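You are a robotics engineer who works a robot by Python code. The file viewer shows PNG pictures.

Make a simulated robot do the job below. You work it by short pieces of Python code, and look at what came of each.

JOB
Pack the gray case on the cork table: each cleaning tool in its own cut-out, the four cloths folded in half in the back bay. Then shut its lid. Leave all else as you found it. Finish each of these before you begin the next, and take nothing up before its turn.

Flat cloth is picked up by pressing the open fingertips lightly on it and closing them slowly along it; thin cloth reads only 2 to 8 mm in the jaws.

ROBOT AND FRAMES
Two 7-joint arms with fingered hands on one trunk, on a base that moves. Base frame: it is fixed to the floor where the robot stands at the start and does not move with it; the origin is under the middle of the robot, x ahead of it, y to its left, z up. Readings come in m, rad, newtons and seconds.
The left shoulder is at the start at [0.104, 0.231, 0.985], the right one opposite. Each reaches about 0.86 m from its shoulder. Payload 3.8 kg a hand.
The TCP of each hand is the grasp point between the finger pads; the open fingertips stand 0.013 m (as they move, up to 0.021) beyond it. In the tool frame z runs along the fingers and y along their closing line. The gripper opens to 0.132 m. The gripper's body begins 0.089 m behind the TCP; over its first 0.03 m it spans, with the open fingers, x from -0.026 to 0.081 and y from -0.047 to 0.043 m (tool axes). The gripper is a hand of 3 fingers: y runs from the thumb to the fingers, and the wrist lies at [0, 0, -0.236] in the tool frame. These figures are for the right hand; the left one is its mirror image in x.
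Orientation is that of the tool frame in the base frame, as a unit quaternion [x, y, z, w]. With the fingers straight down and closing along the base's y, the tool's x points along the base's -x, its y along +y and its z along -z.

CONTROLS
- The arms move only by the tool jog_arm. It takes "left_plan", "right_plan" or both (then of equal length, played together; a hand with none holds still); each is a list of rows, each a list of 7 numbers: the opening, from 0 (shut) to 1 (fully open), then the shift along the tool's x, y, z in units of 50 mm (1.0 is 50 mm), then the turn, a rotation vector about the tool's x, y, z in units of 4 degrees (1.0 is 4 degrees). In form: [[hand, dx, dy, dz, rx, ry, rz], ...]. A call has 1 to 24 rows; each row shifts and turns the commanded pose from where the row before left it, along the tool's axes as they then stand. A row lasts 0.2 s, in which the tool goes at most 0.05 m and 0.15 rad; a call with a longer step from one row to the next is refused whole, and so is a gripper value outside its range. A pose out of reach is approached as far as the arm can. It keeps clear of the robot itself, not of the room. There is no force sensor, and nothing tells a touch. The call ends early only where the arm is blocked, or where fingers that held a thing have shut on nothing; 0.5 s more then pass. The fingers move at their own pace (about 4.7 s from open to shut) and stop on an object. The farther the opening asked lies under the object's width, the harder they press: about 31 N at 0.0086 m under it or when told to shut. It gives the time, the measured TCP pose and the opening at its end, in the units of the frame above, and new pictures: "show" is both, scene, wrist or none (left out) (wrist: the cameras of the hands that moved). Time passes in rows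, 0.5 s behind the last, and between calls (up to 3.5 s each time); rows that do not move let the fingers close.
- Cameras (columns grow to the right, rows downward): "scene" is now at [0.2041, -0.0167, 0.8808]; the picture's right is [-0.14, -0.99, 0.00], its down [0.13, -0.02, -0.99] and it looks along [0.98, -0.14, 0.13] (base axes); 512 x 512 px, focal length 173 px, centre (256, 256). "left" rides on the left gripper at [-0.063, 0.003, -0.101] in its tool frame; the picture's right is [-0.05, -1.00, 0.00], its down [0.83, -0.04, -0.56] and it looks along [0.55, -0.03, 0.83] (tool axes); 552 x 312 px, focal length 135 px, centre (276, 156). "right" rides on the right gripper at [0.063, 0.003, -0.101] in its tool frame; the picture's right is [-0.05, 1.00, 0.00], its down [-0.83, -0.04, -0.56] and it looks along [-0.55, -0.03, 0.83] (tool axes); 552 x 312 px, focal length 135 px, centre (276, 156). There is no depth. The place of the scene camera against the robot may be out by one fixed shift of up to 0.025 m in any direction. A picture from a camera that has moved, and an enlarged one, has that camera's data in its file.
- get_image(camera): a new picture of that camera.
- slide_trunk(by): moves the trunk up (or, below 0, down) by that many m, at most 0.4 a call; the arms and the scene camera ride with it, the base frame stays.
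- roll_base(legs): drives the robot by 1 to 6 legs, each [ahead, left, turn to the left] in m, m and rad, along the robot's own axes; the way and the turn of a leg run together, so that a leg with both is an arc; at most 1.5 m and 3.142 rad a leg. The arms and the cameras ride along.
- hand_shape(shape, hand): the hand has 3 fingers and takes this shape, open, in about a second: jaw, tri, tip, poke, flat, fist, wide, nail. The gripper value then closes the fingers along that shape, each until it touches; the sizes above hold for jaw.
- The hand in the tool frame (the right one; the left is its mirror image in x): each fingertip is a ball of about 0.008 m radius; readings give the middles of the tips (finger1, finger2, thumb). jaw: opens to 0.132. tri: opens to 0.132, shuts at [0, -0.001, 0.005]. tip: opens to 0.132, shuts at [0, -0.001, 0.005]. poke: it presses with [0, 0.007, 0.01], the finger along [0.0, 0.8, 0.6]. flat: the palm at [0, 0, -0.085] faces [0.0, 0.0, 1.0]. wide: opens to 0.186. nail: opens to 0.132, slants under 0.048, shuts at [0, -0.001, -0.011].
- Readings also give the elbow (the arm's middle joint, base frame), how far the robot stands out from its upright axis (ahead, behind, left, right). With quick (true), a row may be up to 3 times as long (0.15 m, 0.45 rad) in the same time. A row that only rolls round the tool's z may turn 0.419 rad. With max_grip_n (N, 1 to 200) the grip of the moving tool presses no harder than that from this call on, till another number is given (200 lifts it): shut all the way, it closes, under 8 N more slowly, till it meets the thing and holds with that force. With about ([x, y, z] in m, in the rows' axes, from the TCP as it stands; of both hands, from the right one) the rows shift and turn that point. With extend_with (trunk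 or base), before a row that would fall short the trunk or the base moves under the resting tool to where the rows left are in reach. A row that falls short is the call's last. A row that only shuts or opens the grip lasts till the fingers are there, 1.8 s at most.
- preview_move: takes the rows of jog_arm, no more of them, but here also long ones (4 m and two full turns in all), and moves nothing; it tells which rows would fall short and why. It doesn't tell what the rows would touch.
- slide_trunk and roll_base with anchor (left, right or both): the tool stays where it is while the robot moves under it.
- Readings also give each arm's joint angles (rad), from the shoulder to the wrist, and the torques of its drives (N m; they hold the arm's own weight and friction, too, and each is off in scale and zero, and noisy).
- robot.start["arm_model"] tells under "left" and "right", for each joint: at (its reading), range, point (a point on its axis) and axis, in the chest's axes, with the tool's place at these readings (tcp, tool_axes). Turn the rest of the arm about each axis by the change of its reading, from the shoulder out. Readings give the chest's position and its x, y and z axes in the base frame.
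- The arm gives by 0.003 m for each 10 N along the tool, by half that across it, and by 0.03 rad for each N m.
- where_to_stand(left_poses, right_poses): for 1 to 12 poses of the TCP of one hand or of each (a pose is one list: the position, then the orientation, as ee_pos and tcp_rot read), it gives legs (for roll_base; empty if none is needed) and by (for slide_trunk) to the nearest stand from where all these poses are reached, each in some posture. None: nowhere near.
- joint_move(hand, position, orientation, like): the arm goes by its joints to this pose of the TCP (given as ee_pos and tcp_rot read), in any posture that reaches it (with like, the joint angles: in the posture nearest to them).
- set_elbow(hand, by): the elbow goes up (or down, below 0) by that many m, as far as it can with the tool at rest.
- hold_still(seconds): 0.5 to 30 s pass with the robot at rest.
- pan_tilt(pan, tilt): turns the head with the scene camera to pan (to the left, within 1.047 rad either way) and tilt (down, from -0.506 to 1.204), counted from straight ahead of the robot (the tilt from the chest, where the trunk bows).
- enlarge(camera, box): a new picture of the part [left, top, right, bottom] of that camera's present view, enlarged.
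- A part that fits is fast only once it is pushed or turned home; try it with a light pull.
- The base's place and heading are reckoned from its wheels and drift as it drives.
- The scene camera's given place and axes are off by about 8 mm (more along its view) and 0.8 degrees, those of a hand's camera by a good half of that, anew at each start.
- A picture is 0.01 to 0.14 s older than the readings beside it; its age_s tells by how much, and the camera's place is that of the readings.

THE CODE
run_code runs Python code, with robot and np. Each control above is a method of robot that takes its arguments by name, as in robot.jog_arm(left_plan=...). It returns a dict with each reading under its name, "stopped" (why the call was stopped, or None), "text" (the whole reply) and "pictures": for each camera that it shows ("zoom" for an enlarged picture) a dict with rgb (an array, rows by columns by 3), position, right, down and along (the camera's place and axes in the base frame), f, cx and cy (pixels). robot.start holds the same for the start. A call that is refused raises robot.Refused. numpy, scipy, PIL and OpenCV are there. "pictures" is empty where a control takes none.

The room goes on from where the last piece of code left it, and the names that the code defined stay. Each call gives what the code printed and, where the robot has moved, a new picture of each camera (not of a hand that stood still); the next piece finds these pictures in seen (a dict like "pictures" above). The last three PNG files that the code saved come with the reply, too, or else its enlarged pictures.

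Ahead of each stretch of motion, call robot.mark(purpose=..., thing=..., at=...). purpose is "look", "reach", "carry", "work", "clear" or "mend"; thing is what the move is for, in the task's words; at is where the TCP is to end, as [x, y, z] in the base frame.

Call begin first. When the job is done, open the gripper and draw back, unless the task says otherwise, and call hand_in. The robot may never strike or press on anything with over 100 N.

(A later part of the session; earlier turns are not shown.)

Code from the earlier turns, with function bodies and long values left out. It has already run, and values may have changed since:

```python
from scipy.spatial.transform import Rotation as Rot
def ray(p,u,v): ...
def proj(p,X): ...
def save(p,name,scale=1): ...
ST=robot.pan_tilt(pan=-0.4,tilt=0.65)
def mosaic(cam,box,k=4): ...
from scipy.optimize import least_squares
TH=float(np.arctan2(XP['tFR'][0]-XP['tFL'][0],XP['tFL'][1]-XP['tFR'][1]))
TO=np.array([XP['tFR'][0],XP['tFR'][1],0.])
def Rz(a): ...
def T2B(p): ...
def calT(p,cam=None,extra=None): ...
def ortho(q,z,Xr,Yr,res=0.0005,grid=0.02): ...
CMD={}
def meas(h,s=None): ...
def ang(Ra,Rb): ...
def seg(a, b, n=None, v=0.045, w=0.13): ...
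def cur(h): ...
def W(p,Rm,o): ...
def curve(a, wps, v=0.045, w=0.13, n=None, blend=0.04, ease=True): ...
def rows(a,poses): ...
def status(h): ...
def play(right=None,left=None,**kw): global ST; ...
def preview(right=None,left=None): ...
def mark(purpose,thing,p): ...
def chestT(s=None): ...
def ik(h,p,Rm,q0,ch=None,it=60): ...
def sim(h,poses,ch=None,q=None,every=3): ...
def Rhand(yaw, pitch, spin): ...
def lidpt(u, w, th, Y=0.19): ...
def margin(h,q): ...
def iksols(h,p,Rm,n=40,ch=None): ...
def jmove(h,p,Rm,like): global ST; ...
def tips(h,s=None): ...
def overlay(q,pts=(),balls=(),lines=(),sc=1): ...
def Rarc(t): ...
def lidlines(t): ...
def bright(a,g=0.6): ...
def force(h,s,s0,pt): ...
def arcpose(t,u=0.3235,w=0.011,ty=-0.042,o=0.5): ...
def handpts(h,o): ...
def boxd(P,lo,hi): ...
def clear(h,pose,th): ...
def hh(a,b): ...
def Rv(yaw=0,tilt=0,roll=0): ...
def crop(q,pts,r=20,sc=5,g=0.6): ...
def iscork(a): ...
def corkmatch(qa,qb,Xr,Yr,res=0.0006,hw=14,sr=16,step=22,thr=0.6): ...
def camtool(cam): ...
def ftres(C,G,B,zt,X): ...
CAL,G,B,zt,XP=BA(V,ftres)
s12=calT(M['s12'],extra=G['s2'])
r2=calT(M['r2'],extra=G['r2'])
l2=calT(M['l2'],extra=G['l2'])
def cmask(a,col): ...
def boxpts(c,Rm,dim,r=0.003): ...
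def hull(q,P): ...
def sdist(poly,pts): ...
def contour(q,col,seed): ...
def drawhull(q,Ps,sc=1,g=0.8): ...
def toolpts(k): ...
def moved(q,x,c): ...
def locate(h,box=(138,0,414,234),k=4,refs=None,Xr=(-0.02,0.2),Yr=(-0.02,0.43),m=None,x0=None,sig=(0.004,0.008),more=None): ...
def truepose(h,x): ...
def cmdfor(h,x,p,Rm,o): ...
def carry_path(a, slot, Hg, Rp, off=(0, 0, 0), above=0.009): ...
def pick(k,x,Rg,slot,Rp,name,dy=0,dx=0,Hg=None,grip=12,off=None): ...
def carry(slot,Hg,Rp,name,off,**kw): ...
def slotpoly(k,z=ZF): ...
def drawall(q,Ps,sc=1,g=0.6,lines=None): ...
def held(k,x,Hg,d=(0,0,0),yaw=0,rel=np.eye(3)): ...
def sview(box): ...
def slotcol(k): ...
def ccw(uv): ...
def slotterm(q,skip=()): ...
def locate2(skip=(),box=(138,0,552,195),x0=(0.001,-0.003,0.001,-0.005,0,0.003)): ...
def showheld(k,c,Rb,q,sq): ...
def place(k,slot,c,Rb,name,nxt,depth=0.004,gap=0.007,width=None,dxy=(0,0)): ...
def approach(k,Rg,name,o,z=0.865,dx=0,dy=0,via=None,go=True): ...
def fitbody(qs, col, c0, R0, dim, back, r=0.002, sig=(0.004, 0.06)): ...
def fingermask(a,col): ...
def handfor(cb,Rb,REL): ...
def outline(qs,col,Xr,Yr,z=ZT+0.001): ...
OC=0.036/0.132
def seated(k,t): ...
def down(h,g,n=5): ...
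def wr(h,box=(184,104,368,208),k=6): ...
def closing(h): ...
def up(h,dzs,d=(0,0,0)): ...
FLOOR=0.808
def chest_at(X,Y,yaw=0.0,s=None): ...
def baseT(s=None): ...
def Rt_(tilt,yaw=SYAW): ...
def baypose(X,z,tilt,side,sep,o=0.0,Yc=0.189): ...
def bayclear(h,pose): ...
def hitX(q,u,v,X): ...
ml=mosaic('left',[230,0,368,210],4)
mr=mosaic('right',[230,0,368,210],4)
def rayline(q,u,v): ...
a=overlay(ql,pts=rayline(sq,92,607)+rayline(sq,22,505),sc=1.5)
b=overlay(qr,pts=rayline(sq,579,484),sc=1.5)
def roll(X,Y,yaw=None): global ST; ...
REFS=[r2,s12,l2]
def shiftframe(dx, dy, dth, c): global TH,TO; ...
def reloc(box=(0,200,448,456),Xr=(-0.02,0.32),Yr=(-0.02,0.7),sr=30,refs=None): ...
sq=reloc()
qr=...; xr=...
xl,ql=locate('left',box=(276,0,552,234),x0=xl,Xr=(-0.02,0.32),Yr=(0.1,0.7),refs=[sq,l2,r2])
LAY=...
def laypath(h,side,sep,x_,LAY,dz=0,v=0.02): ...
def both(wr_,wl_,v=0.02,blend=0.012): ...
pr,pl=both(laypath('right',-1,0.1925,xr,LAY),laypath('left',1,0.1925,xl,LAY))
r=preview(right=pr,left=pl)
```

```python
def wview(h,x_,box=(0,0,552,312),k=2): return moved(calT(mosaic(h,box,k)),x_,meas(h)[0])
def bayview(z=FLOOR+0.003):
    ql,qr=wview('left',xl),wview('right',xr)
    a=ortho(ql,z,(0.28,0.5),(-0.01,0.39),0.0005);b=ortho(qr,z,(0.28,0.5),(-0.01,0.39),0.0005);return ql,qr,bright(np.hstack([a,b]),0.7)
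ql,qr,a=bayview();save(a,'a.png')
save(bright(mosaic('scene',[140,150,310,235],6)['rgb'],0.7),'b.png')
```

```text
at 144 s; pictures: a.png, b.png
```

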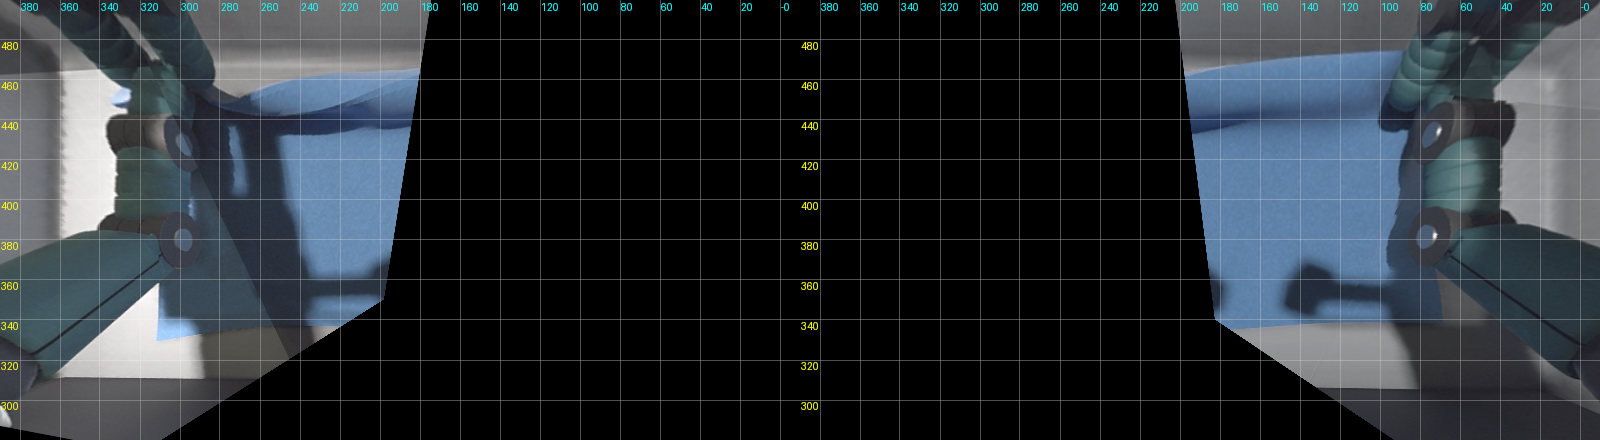

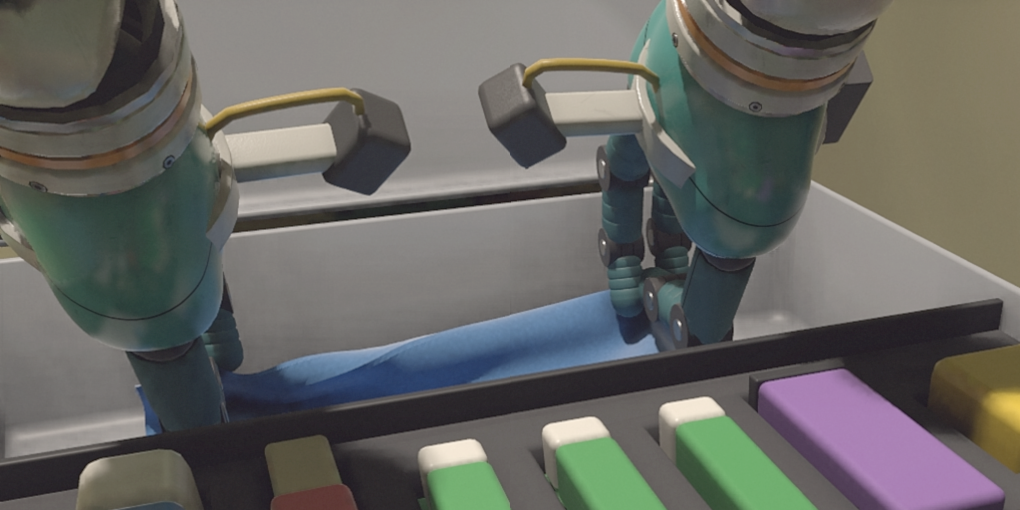

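```python
for p_ in ((0.442,0.843,50),(0.448,0.847,57)): print(bayclear('left',baypose(*p_,1,0.1925,0.0)),bayclear('left',baypose(*p_,1,0.1925,0.15)))
L2=[(0.441,0.842,50),(0.4475,0.846,57)]
pr,pl=both(laypath('right',-1,0.1935,xr,L2),laypath('left',1,0.1935,xl,L2));r=preview(right=pr,left=pl)
if 'every row' in r['text']:
    mark('carry','blue cloth',pr[-1][0]);play(right=pr,left=pl)
    ql,qr,a=bayview();save(a,'a.png');save(bright(mosaic('scene',[140,150,310,235],6)['rgb'],0.7),'b.png')
```

```text
{'foam': 0.02, 'back': 0.006, 'left': 0.054, 'right': 0.195, 'floor': 0.008, 'lid': 0.016} {'foam': 0.02, 'back': 0.001, 'left': 0.054, 'right': 0.195, 'floor': 0.004, 'lid': 0.012}
{'foam': 0.017, 'back': 0.002, 'left': 0.053, 'right': 0.195, 'floor': 0.008, 'lid': 0.014} {'foam': 0.017, 'back': -0.003, 'left': 0.053, 'right': 0.195, 'floor': 0.004, 'lid': 0.011}
every row is in reach
left fingertips at the last pose, as now bent (base frame): [[1.033, -0.125, 0.851], [1.03, -0.101, 0.851], [1.025, -0.114, 0.846]]
right fingertips at the last pose, as now bent (base frame): [[1.048, -0.287, 0.844], [1.055, -0.311, 0.845], [1.047, -0.3, 0.847]]
t 145.5
right T [0.4437 0.0953 0.8449] err mm [-1.   0.8  2.2] ang 0.006 open 0.0 q [1.07, 0.878, -1.131, 1.651, 0.175, -0.983, 1.41] elb [ 0.063 -0.128  1.045]
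left T [0.4502 0.2811 0.8487] err mm [ 1.1 -1.3  1.4] ang 0.008 open 0.0045 q [1.861, 0.265, -2.152, 1.3, 0.579, -0.937, 2.211] elb [0.151 0.474 1.182]
at 146 s; pictures: scene, right, left, a.png, b.png
```

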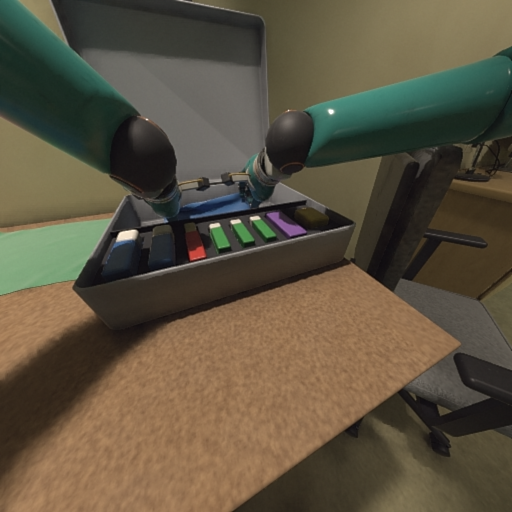

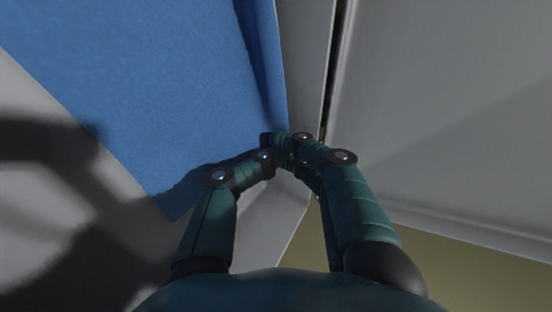

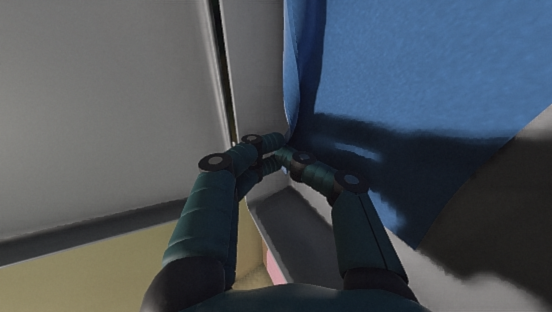

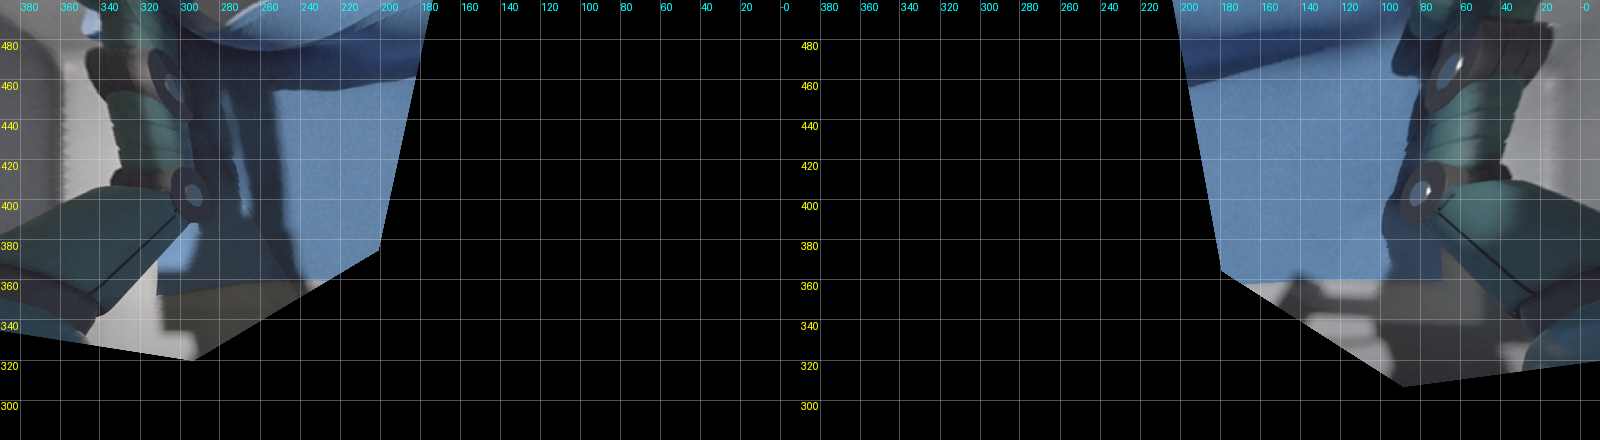

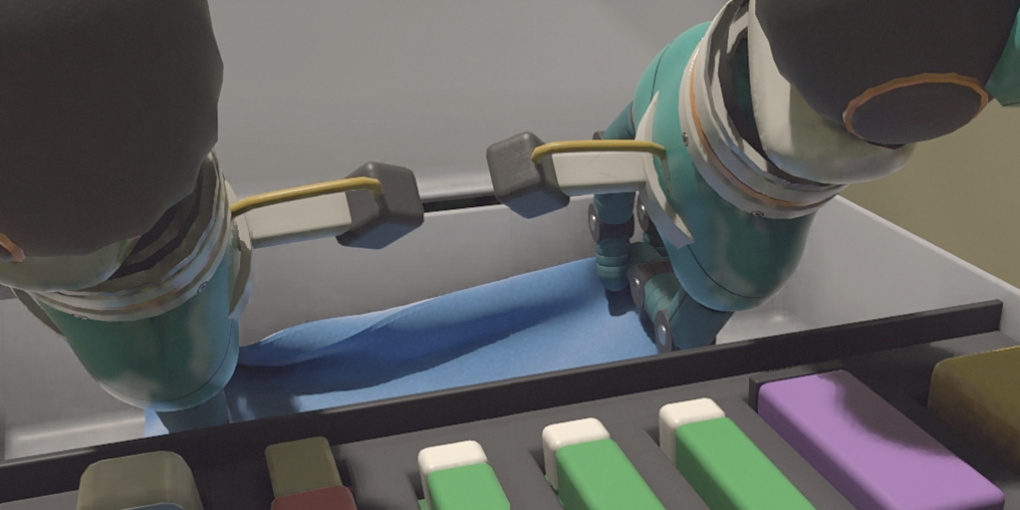

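```python
LAY=[(0.311,0.940,10),(0.325,0.926,12),(0.350,0.901,17),(0.380,0.871,23),(0.405,0.846,27),(0.426,0.826,30)]
for p_ in LAY[2:]: print(bayclear('left',baypose(*p_,1,0.1935,0.0)))
print(bayclear('left',baypose(*LAY[-1],1,0.1935,0.15)))
L3=[(0.43,0.865,47),(0.385,0.915,30),(0.335,0.952,14),(0.312,0.950,10)]+LAY
pr,pl=both(laypath('right',-1,0.1935,xr+[0,0,0.001,0,0,0],L3),laypath('left',1,0.1935,xl+[0,0,0.001,0,0,0],L3),v=0.022);print(len(pr));r=preview(right=pr,left=pl)
if 'every row' in r['text']:
    mark('mend','blue cloth',pr[-1][0]);play(right=pr,left=pl)
    ql,qr,a=bayview();save(a,'a.png');save(bright(mosaic('scene',[140,150,310,235],6)['rgb'],0.7),'b.png')
```

```text
{'foam': 0.019, 'back': 0.091, 'left': 0.065, 'right': 0.227, 'floor': 0.078, 'lid': 0.097}
{'foam': 0.009, 'back': 0.056, 'left': 0.06, 'right': 0.212, 'floor': 0.047, 'lid': 0.067}
{'foam': 0.03, 'back': 0.032, 'left': 0.058, 'right': 0.202, 'floor': 0.021, 'lid': 0.041}
{'foam': 0.032, 'back': 0.009, 'left': 0.055, 'right': 0.197, 'floor': 0.001, 'lid': 0.019}
{'foam': 0.032, 'back': 0.006, 'left': 0.055, 'right': 0.197, 'floor': -0.004, 'lid': 0.017}
17
every row is in reach
left fingertips at the last pose, as now bent (base frame): [[1.012, -0.128, 0.827], [1.009, -0.104, 0.827], [1.003, -0.117, 0.826]]
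right fingertips at the last pose, as now bent (base frame): [[1.027, -0.291, 0.822], [1.033, -0.314, 0.822], [1.027, -0.303, 0.826]]
t 149.4
right T [0.4223 0.0951 0.8227] err mm [-0.9  0.5  1. ] ang 0.011 open 0.0 q [1.244, 0.857, -1.159, 1.466, 0.888, -1.094, 1.004] elb [ 0.093 -0.107  1.085]
left T [0.4284 0.282  0.8282] err mm [ 0.8 -0.4  1.9] ang 0.004 open 0.0045 q [1.874, 0.298, -2.044, 1.108, 1.396, -0.75, 1.436] elb [0.151 0.481 1.193]
at 149 s; pictures: scene, right, left, a.png, b.png
```

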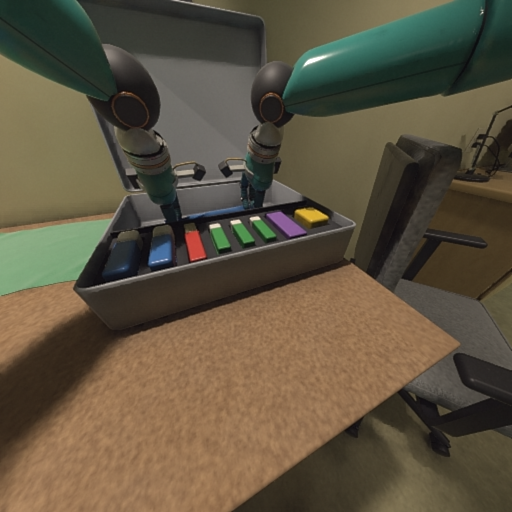

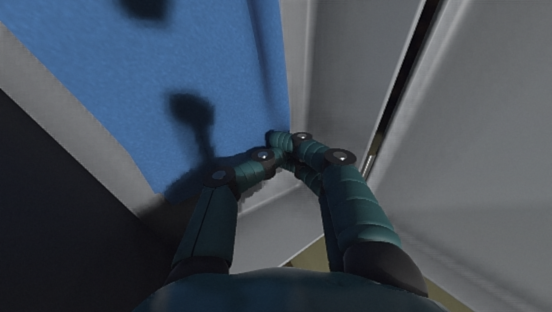

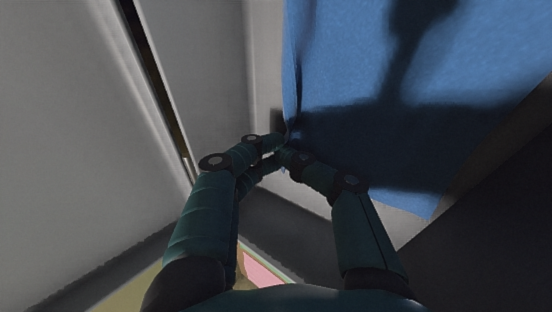

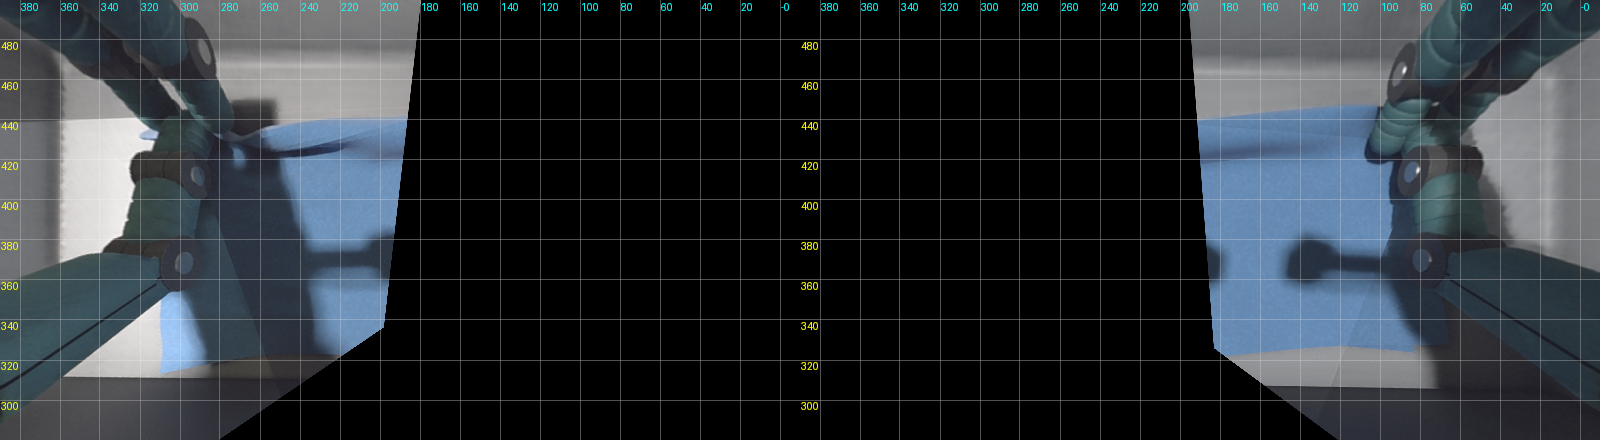

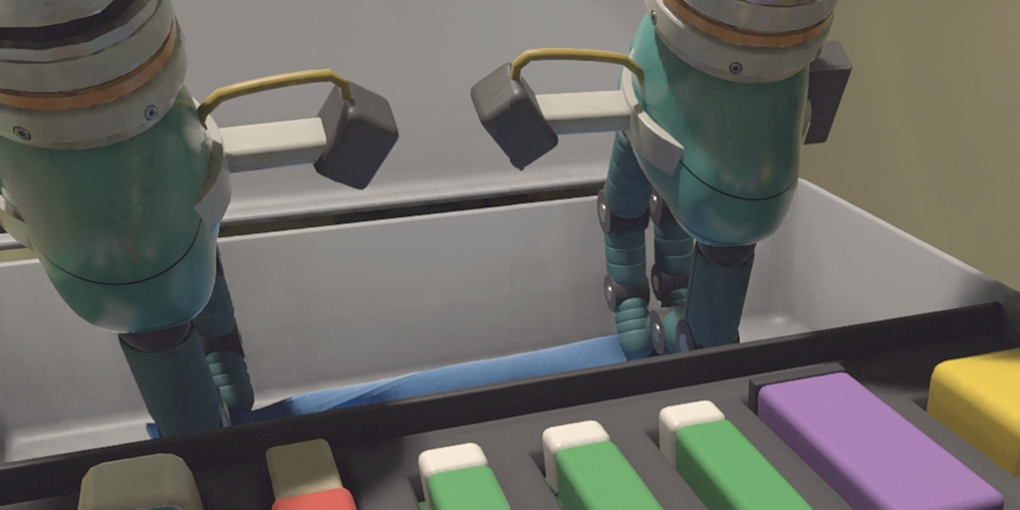

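```python
def release(name,o=0.02/0.132,zup=0.125):
    out={}
    for h in('right','left'):
        a=cur(h);p=a[0]
        st=[W(p+[0,0,z],a[1],o) for z in(0.002,0.004,0.006,0.007,0.008)]
        out[h]=st+curve(st[-1],[W(p+[-0.004,0,0.04],a[1],o),W(p+[-0.045,0,zup],Rt_(8),OC)],n=5,blend=0.03)
    mark('clear',name,out['right'][-1][0]);play(**out)
release('blue cloth')
ql,qr,a=bayview();save(a,'a.png');save(bright(np.hstack([ql['rgb'][:,250:850],qr['rgb'][:,250:850]]),0.7),'b.png')
```

```text
t 152.0
right T [0.3782 0.0948 0.949 ] err mm [0.  0.2 2.3] ang 0.004 open 0.0352 q [1.494, 0.897, -1.065, 1.389, 1.386, -1.559, 0.801] elb [ 0.116 -0.095  1.16 ]
left T [0.3826 0.2812 0.9526] err mm [-0.  -1.2  1.3] ang 0.008 open 0.0362 q [1.995, 0.396, -1.765, 0.984, 1.925, -1.23, 0.918] elb [0.148 0.495 1.247]
at 152 s; pictures: scene, right, left, a.png, b.png
```

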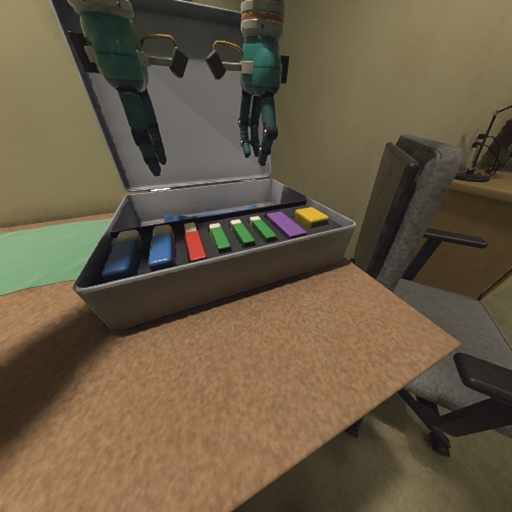

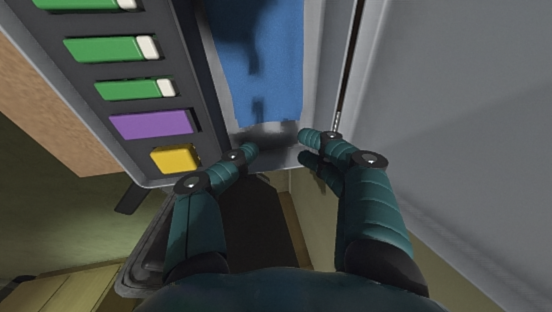

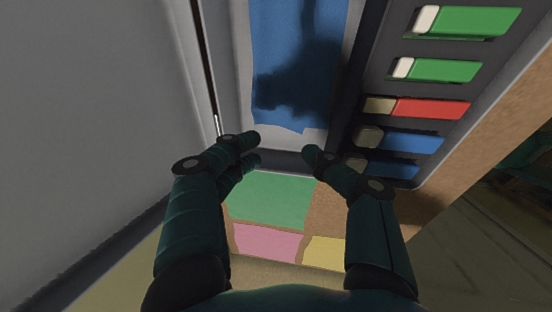

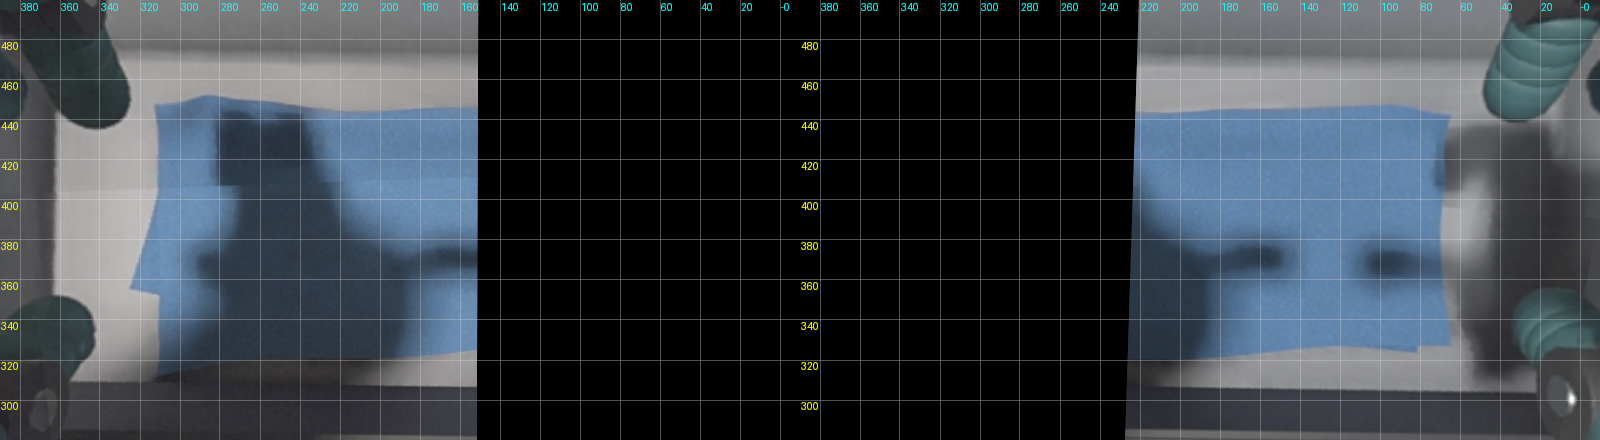

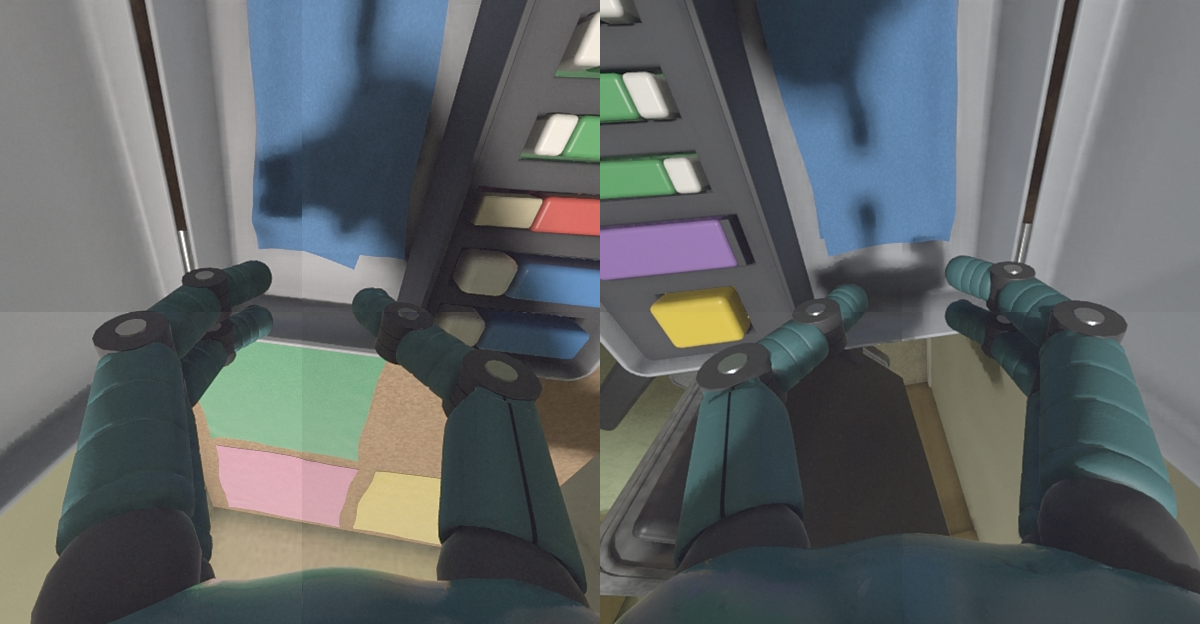

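```python
xl,ql=locate('left',box=(276,0,552,234),x0=xl,Xr=(-0.02,0.32),Yr=(0.1,0.7),refs=[sq,l2,r2])
o6=0.007/0.132;Rf=Rt_(30);thb=np.array([0,-0.0125,0.004])
def thumbpose(X,Y,z,x_=xl): return W(np.array([X,Y,z+0.009])-Rf@thb-x_[:3],Rot.from_rotvec(-x_[3:]).as_matrix()@Rf,o6)
p0,p1=thumbpose(0.386,0.268,0.810),thumbpose(0.420,0.277,0.810)
print(bayclear('left',p0),bayclear('left',p1))
pl=curve(cur('left'),[thumbpose(0.392,0.268,0.88),thumbpose(0.386,0.268,0.83)],blend=0.04,n=6)+[thumbpose(0.386,0.268,z) for z in(0.82,0.814,0.8115)]
print([hh(a,cur('right')) for a in pl],[bayclear('left',a)['foam'] for a in pl]);r=preview(left=pl+[p0,p1])
```

```text
locate left n 313 inl 281 med px 0.67 true-told mm [-0.5  3.2 -2. ] mrad [-1.7 10.9 -1.7]
{'foam': 0.011, 'back': 0.041, 'left': 0.077, 'right': 0.176, 'floor': 0.004, 'lid': 0.052} {'foam': 0.035, 'back': 0.008, 'left': 0.067, 'right': 0.186, 'floor': 0.004, 'lid': 0.019}
[0.018, 0.017, 0.022, 0.034, 0.065, 0.067, 0.067, 0.068, 0.068] [0.076, 0.065, 0.053, 0.038, 0.019, 0.017, 0.017, 0.015, 0.013]
every row is in reach
left fingertips at the last pose, as now bent (base frame): [[1.034, -0.134, 0.841], [1.031, -0.11, 0.841], [0.987, -0.128, 0.814]]
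at 152 s; pictures: scene, 571_zoom.png, 572_zoom.png, 573_zoom.png
```

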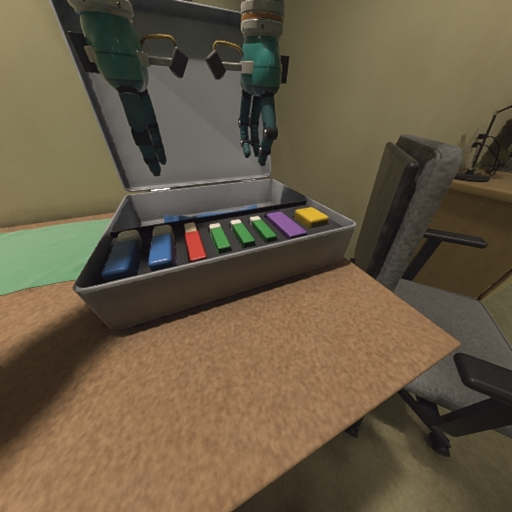

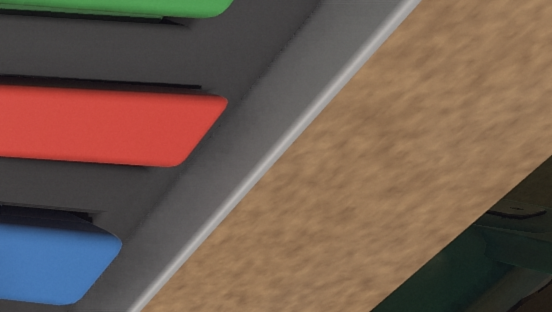

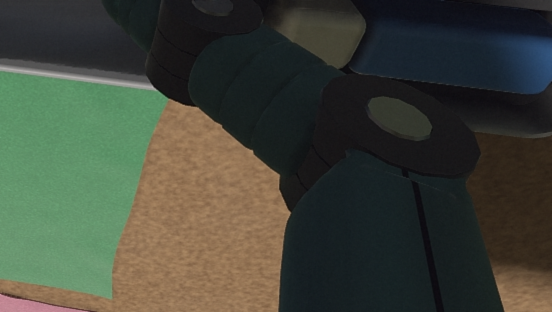

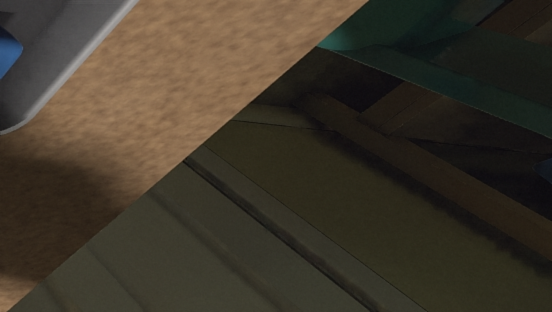

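```python
import inspect
names=['W','play','curve','seg','mark','down','closing','up','release','bayview','laypath','baypose','both','thumbpose','cmdfor','locate','status','sim','chest_at','roll','reloc','hitX','ortho','force','bayclear','Rt_','Rv']
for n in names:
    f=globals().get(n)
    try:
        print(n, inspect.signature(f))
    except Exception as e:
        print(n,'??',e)
status()
print([ (np.round(w[0],4) if isinstance(w,(tuple,list)) else w) for w in [p0,p1]])
print(type(p0), len(pl))
```

```text
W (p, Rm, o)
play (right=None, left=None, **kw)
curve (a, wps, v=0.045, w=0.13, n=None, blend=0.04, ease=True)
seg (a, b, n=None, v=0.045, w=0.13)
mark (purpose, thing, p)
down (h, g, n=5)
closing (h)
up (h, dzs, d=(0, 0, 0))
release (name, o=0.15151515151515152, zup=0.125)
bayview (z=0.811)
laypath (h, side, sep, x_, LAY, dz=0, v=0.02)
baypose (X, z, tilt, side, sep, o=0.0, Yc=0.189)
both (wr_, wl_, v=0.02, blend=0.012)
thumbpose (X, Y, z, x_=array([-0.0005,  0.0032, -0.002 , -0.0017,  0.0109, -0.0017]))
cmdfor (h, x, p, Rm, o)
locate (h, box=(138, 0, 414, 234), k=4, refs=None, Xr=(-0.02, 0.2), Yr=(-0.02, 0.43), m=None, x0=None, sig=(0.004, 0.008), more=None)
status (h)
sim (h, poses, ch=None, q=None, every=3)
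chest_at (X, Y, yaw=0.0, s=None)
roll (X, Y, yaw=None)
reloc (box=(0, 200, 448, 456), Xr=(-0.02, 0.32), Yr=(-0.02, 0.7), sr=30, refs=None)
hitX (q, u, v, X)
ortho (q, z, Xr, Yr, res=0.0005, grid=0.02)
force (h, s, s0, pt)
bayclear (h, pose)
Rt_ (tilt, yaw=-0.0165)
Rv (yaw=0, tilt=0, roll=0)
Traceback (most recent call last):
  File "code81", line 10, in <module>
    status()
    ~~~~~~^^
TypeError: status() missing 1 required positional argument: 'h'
at 152 s; pictures: none, as the robot has not moved
```

```python
status('left'); status('right')
print(p0); print(p1); print(len(pl)); print([np.round(w[0],3) if not isinstance(w,dict) else w for w in pl])
bayview()
import dis
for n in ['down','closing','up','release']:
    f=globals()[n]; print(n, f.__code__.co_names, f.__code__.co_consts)
```

```text
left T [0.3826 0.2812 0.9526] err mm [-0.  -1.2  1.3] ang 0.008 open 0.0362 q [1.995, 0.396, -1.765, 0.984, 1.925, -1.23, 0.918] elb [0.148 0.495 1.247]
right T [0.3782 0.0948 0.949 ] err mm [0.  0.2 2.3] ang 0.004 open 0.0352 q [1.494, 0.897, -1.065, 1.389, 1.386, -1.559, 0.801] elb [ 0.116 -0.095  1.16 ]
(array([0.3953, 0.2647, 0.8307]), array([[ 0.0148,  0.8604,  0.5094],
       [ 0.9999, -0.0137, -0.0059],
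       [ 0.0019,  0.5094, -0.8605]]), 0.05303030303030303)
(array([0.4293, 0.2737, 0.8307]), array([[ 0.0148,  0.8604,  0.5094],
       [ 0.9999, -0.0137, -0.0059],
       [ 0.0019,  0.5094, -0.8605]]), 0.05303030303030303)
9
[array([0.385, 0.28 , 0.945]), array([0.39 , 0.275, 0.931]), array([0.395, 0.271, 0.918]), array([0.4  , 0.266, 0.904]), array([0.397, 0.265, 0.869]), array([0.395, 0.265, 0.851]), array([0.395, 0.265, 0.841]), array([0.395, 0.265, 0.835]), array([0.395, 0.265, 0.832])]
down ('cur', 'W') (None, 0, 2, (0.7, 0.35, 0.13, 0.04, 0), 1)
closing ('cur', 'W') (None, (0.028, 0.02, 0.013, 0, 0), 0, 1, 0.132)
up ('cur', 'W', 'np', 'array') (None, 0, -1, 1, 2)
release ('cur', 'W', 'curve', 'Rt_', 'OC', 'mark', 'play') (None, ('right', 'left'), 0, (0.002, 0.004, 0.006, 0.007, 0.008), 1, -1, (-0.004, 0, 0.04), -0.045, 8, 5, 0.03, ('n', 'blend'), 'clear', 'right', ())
at 152 s; pictures: 581_zoom.png, 582_zoom.png, 583_zoom.png
```

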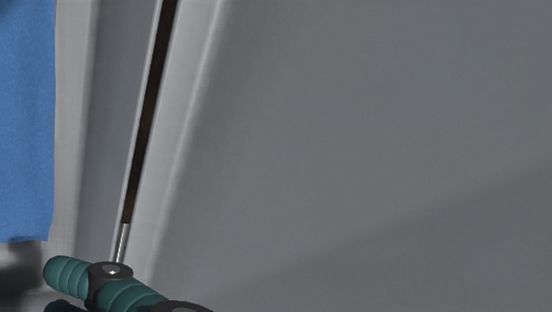

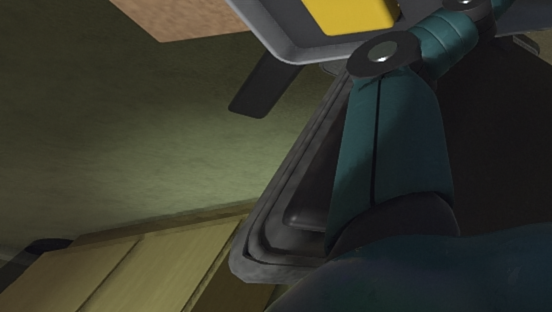

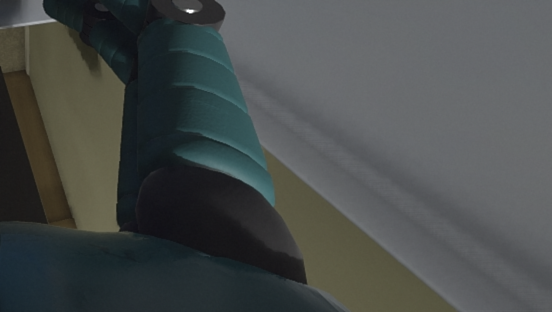

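```python
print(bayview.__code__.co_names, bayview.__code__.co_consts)
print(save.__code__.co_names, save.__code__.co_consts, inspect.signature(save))
r=bayview()
print(type(r))
```

```text
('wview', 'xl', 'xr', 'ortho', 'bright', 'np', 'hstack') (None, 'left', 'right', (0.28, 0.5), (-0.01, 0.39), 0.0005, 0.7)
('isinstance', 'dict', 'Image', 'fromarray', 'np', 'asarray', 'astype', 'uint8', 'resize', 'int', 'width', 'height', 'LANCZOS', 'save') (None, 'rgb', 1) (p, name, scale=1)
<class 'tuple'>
at 152 s; pictures: 589_zoom.png, 590_zoom.png, 591_zoom.png
```

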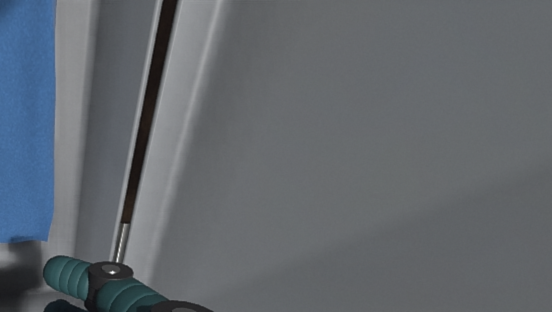

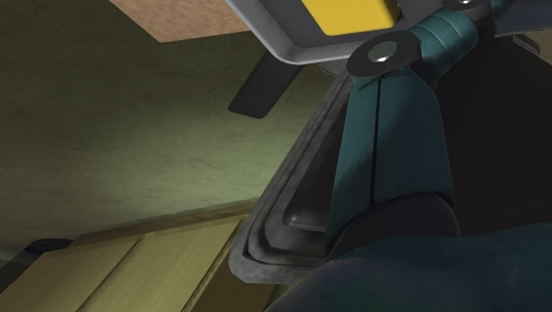

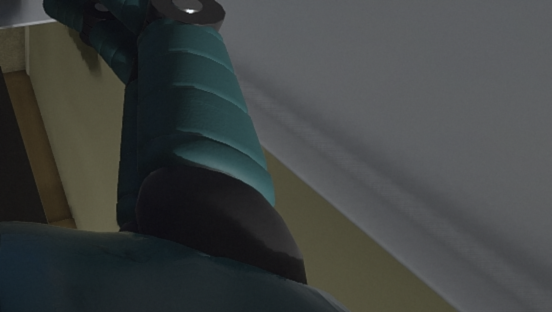

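```python
for e in r: print(type(e), getattr(e,'shape',None))
im=[e for e in r if isinstance(e,np.ndarray)][0]
save(im,'bay.png')
```

```text
<class 'dict'> None
<class 'dict'> None
<class 'numpy.ndarray'> (440, 1600, 3)
at 152 s; pictures: bay.png
```

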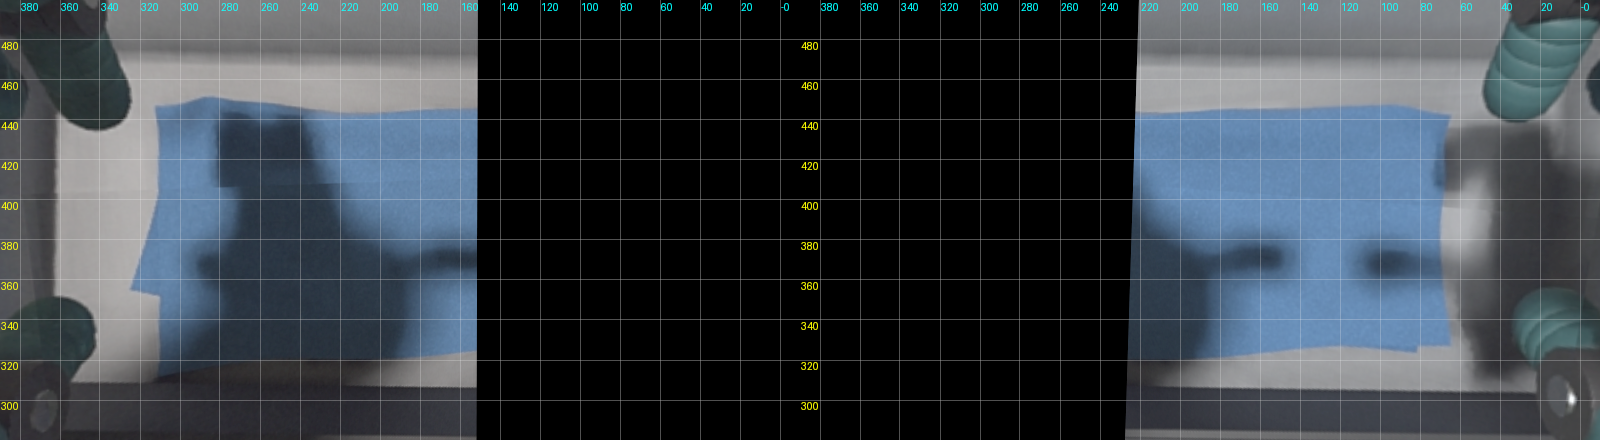

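```python
mark('mend','blue cloth: line up the upper layer',p1[0])
s0=ST if isinstance(ST,dict) else None
r0=play(left=pl+[p0])
status('left')
print(tips('left'))
```

```text
t 154.3
left T [0.3965 0.2641 0.8311] err mm [ 1.2 -0.6  0.4] ang 0.006 open 0.0074 q [1.948, 0.281, -2.084, 1.237, 1.358, -0.768, 1.606] elb [0.149 0.47  1.212]
left T [0.3965 0.2641 0.8311] err mm [ 1.2 -0.6  0.4] ang 0.006 open 0.0074 q [1.948, 0.281, -2.084, 1.237, 1.358, -0.768, 1.606] elb [0.149 0.47  1.212]
[[0.4093 0.2528 0.8326]
 [0.4084 0.2762 0.8317]
 [0.3877 0.2643 0.8212]]
at 154 s; pictures: scene, left
```

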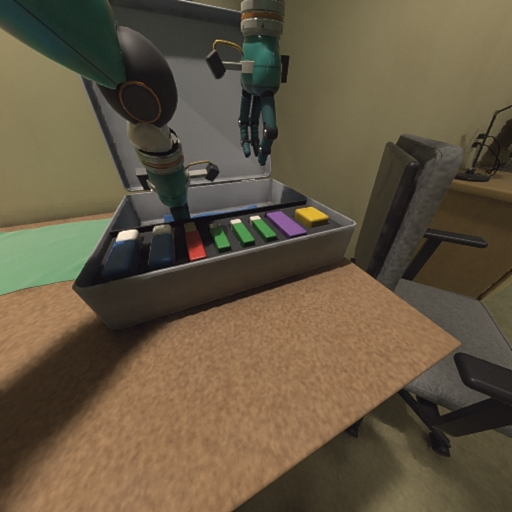

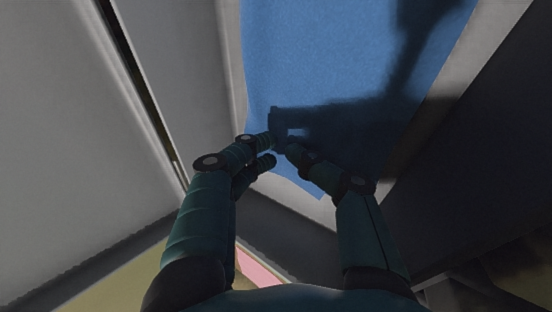

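```python
import copy
def dump(h):
    return dict(ST[h]) if isinstance(ST,dict) and h in ST else ST
print(type(ST), list(ST.keys())[:40])
sA=copy.deepcopy({k:v for k,v in ST.items() if k!='pictures'})
pa=thumbpose(0.386,0.268,0.8065)
play(left=[pa])
status('left'); print(tips('left'))
try: print(force('left',ST,sA,tips('left')[2]))
except Exception as e: print(e)
z=robot.enlarge(camera='left',box=[200,90,400,203]); save(bright(z['pictures']['zoom']['rgb'],0.6),'z.png',2)
```

```text
<class 'dict'> ['stopped', 'text', 't', 'left_ee_pos', 'left_tcp_rot', 'left_opening', 'left_shape', 'left_fingertips', 'left_joint angles', 'left_joint torques', 'left_elbow', 'right_ee_pos', 'right_tcp_rot', 'right_opening', 'right_shape', 'right_fingertips', 'right_joint angles', 'right_joint torques', 'right_elbow', "left joints allow a turn about the tool's z of", 'trunk travel left (down, up)', 'robot x, y, heading', 'stands out', 'chest position', 'chest axes', 'head pan, tilt', 'pictures']
t 154.8
left T [0.3964 0.2641 0.8277] err mm [ 1.1 -0.6  0.5] ang 0.006 open 0.0074 q [1.941, 0.278, -2.086, 1.232, 1.353, -0.766, 1.607] elb [0.149 0.469 1.209]
left T [0.3964 0.2641 0.8277] err mm [ 1.1 -0.6  0.5] ang 0.006 open 0.0074 q [1.941, 0.278, -2.086, 1.232, 1.353, -0.766, 1.607] elb [0.149 0.469 1.209]
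[[0.4092 0.2528 0.8292]
 [0.4083 0.2762 0.8283]
 [0.3876 0.2643 0.8178]]
[ 1.3062 -0.493  -0.5487]
at 155 s; pictures: scene, left, z.png
```

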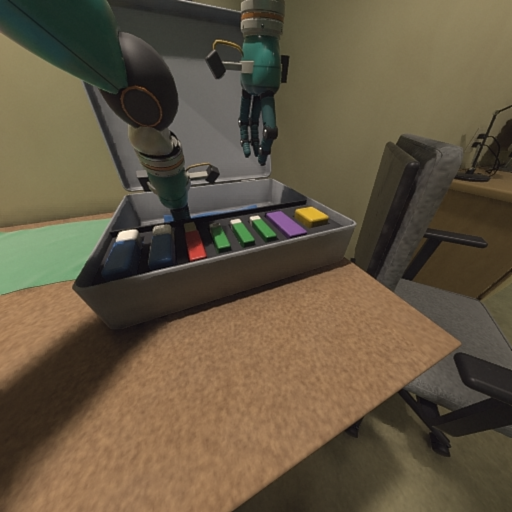

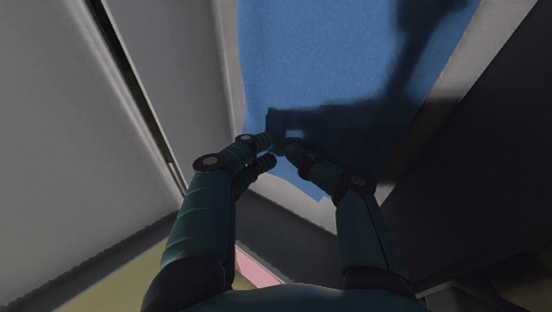

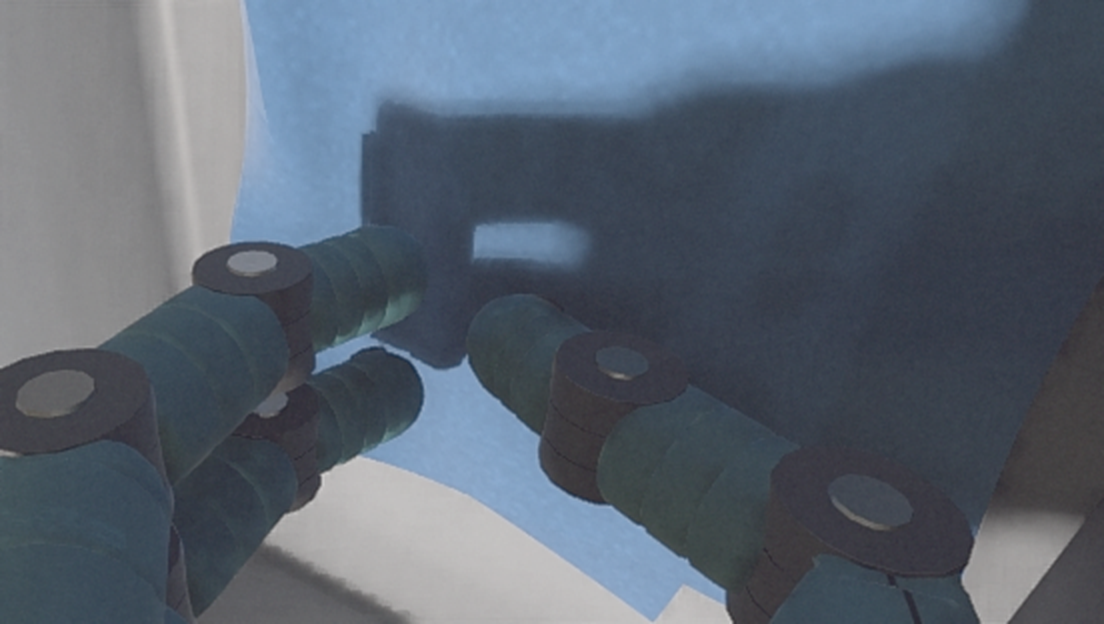

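```python
pa=thumbpose(0.386,0.268,0.804)
play(left=[pa])
print(force('left',ST,sA,tips('left')[2]))
z=robot.enlarge(camera='left',box=[200,90,400,203]); save(bright(z['pictures']['zoom']['rgb'],0.6),'z.png',2)
```

```text
t 155.2
left T [0.3964 0.2639 0.8268] err mm [ 1.  -0.8  2.1] ang 0.007 open 0.0077 q [1.937, 0.276, -2.086, 1.23, 1.351, -0.766, 1.609] elb [0.149 0.469 1.208]
[ 1.8143  0.0708 -3.9519]
at 155 s; pictures: scene, z.png
```

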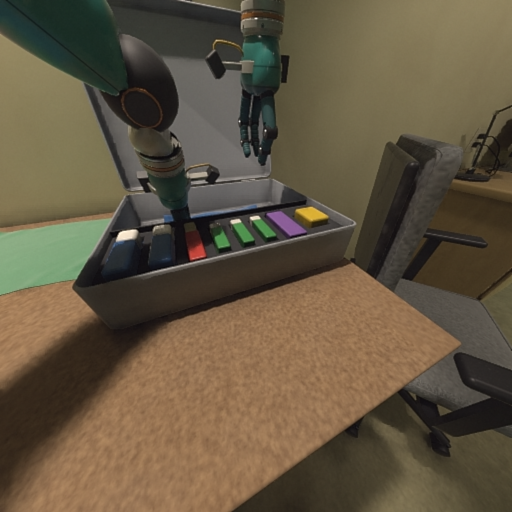

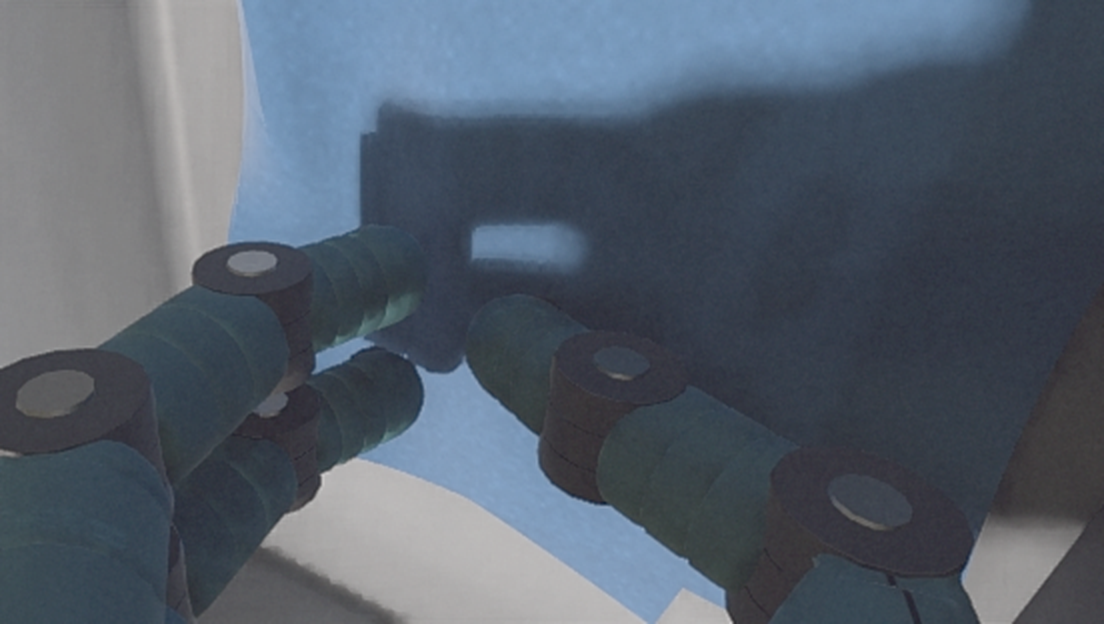

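```python
mark('mend','blue cloth: line up the upper layer',thumbpose(0.420,0.277,0.8045)[0])
pth=[thumbpose(0.386+0.034*s,0.268+0.009*s,0.8045) for s in (0.1,0.25,0.41)]
play(left=pth)
print(force('left',ST,sA,tips('left')[2]))
ql=wview('left',xl)
o=bright(ortho(ql,0.8075,(0.28,0.5),(0.12,0.39),0.0004),0.6)
save(o,'o.png',1.5)
z=robot.enlarge(camera='left',box=[200,110,400,223]); save(bright(z['pictures']['zoom']['rgb'],0.6),'z.png',2)
```

```text
t 156.2
left T [0.4096 0.2671 0.827 ] err mm [ 0.4 -1.3  1.8] ang 0.008 open 0.007 q [1.915, 0.274, -2.07, 1.166, 1.384, -0.763, 1.532] elb [0.149 0.471 1.201]
[ 3.0635 -0.7894 -5.0442]
at 156 s; pictures: scene, left, o.png, z.png
```

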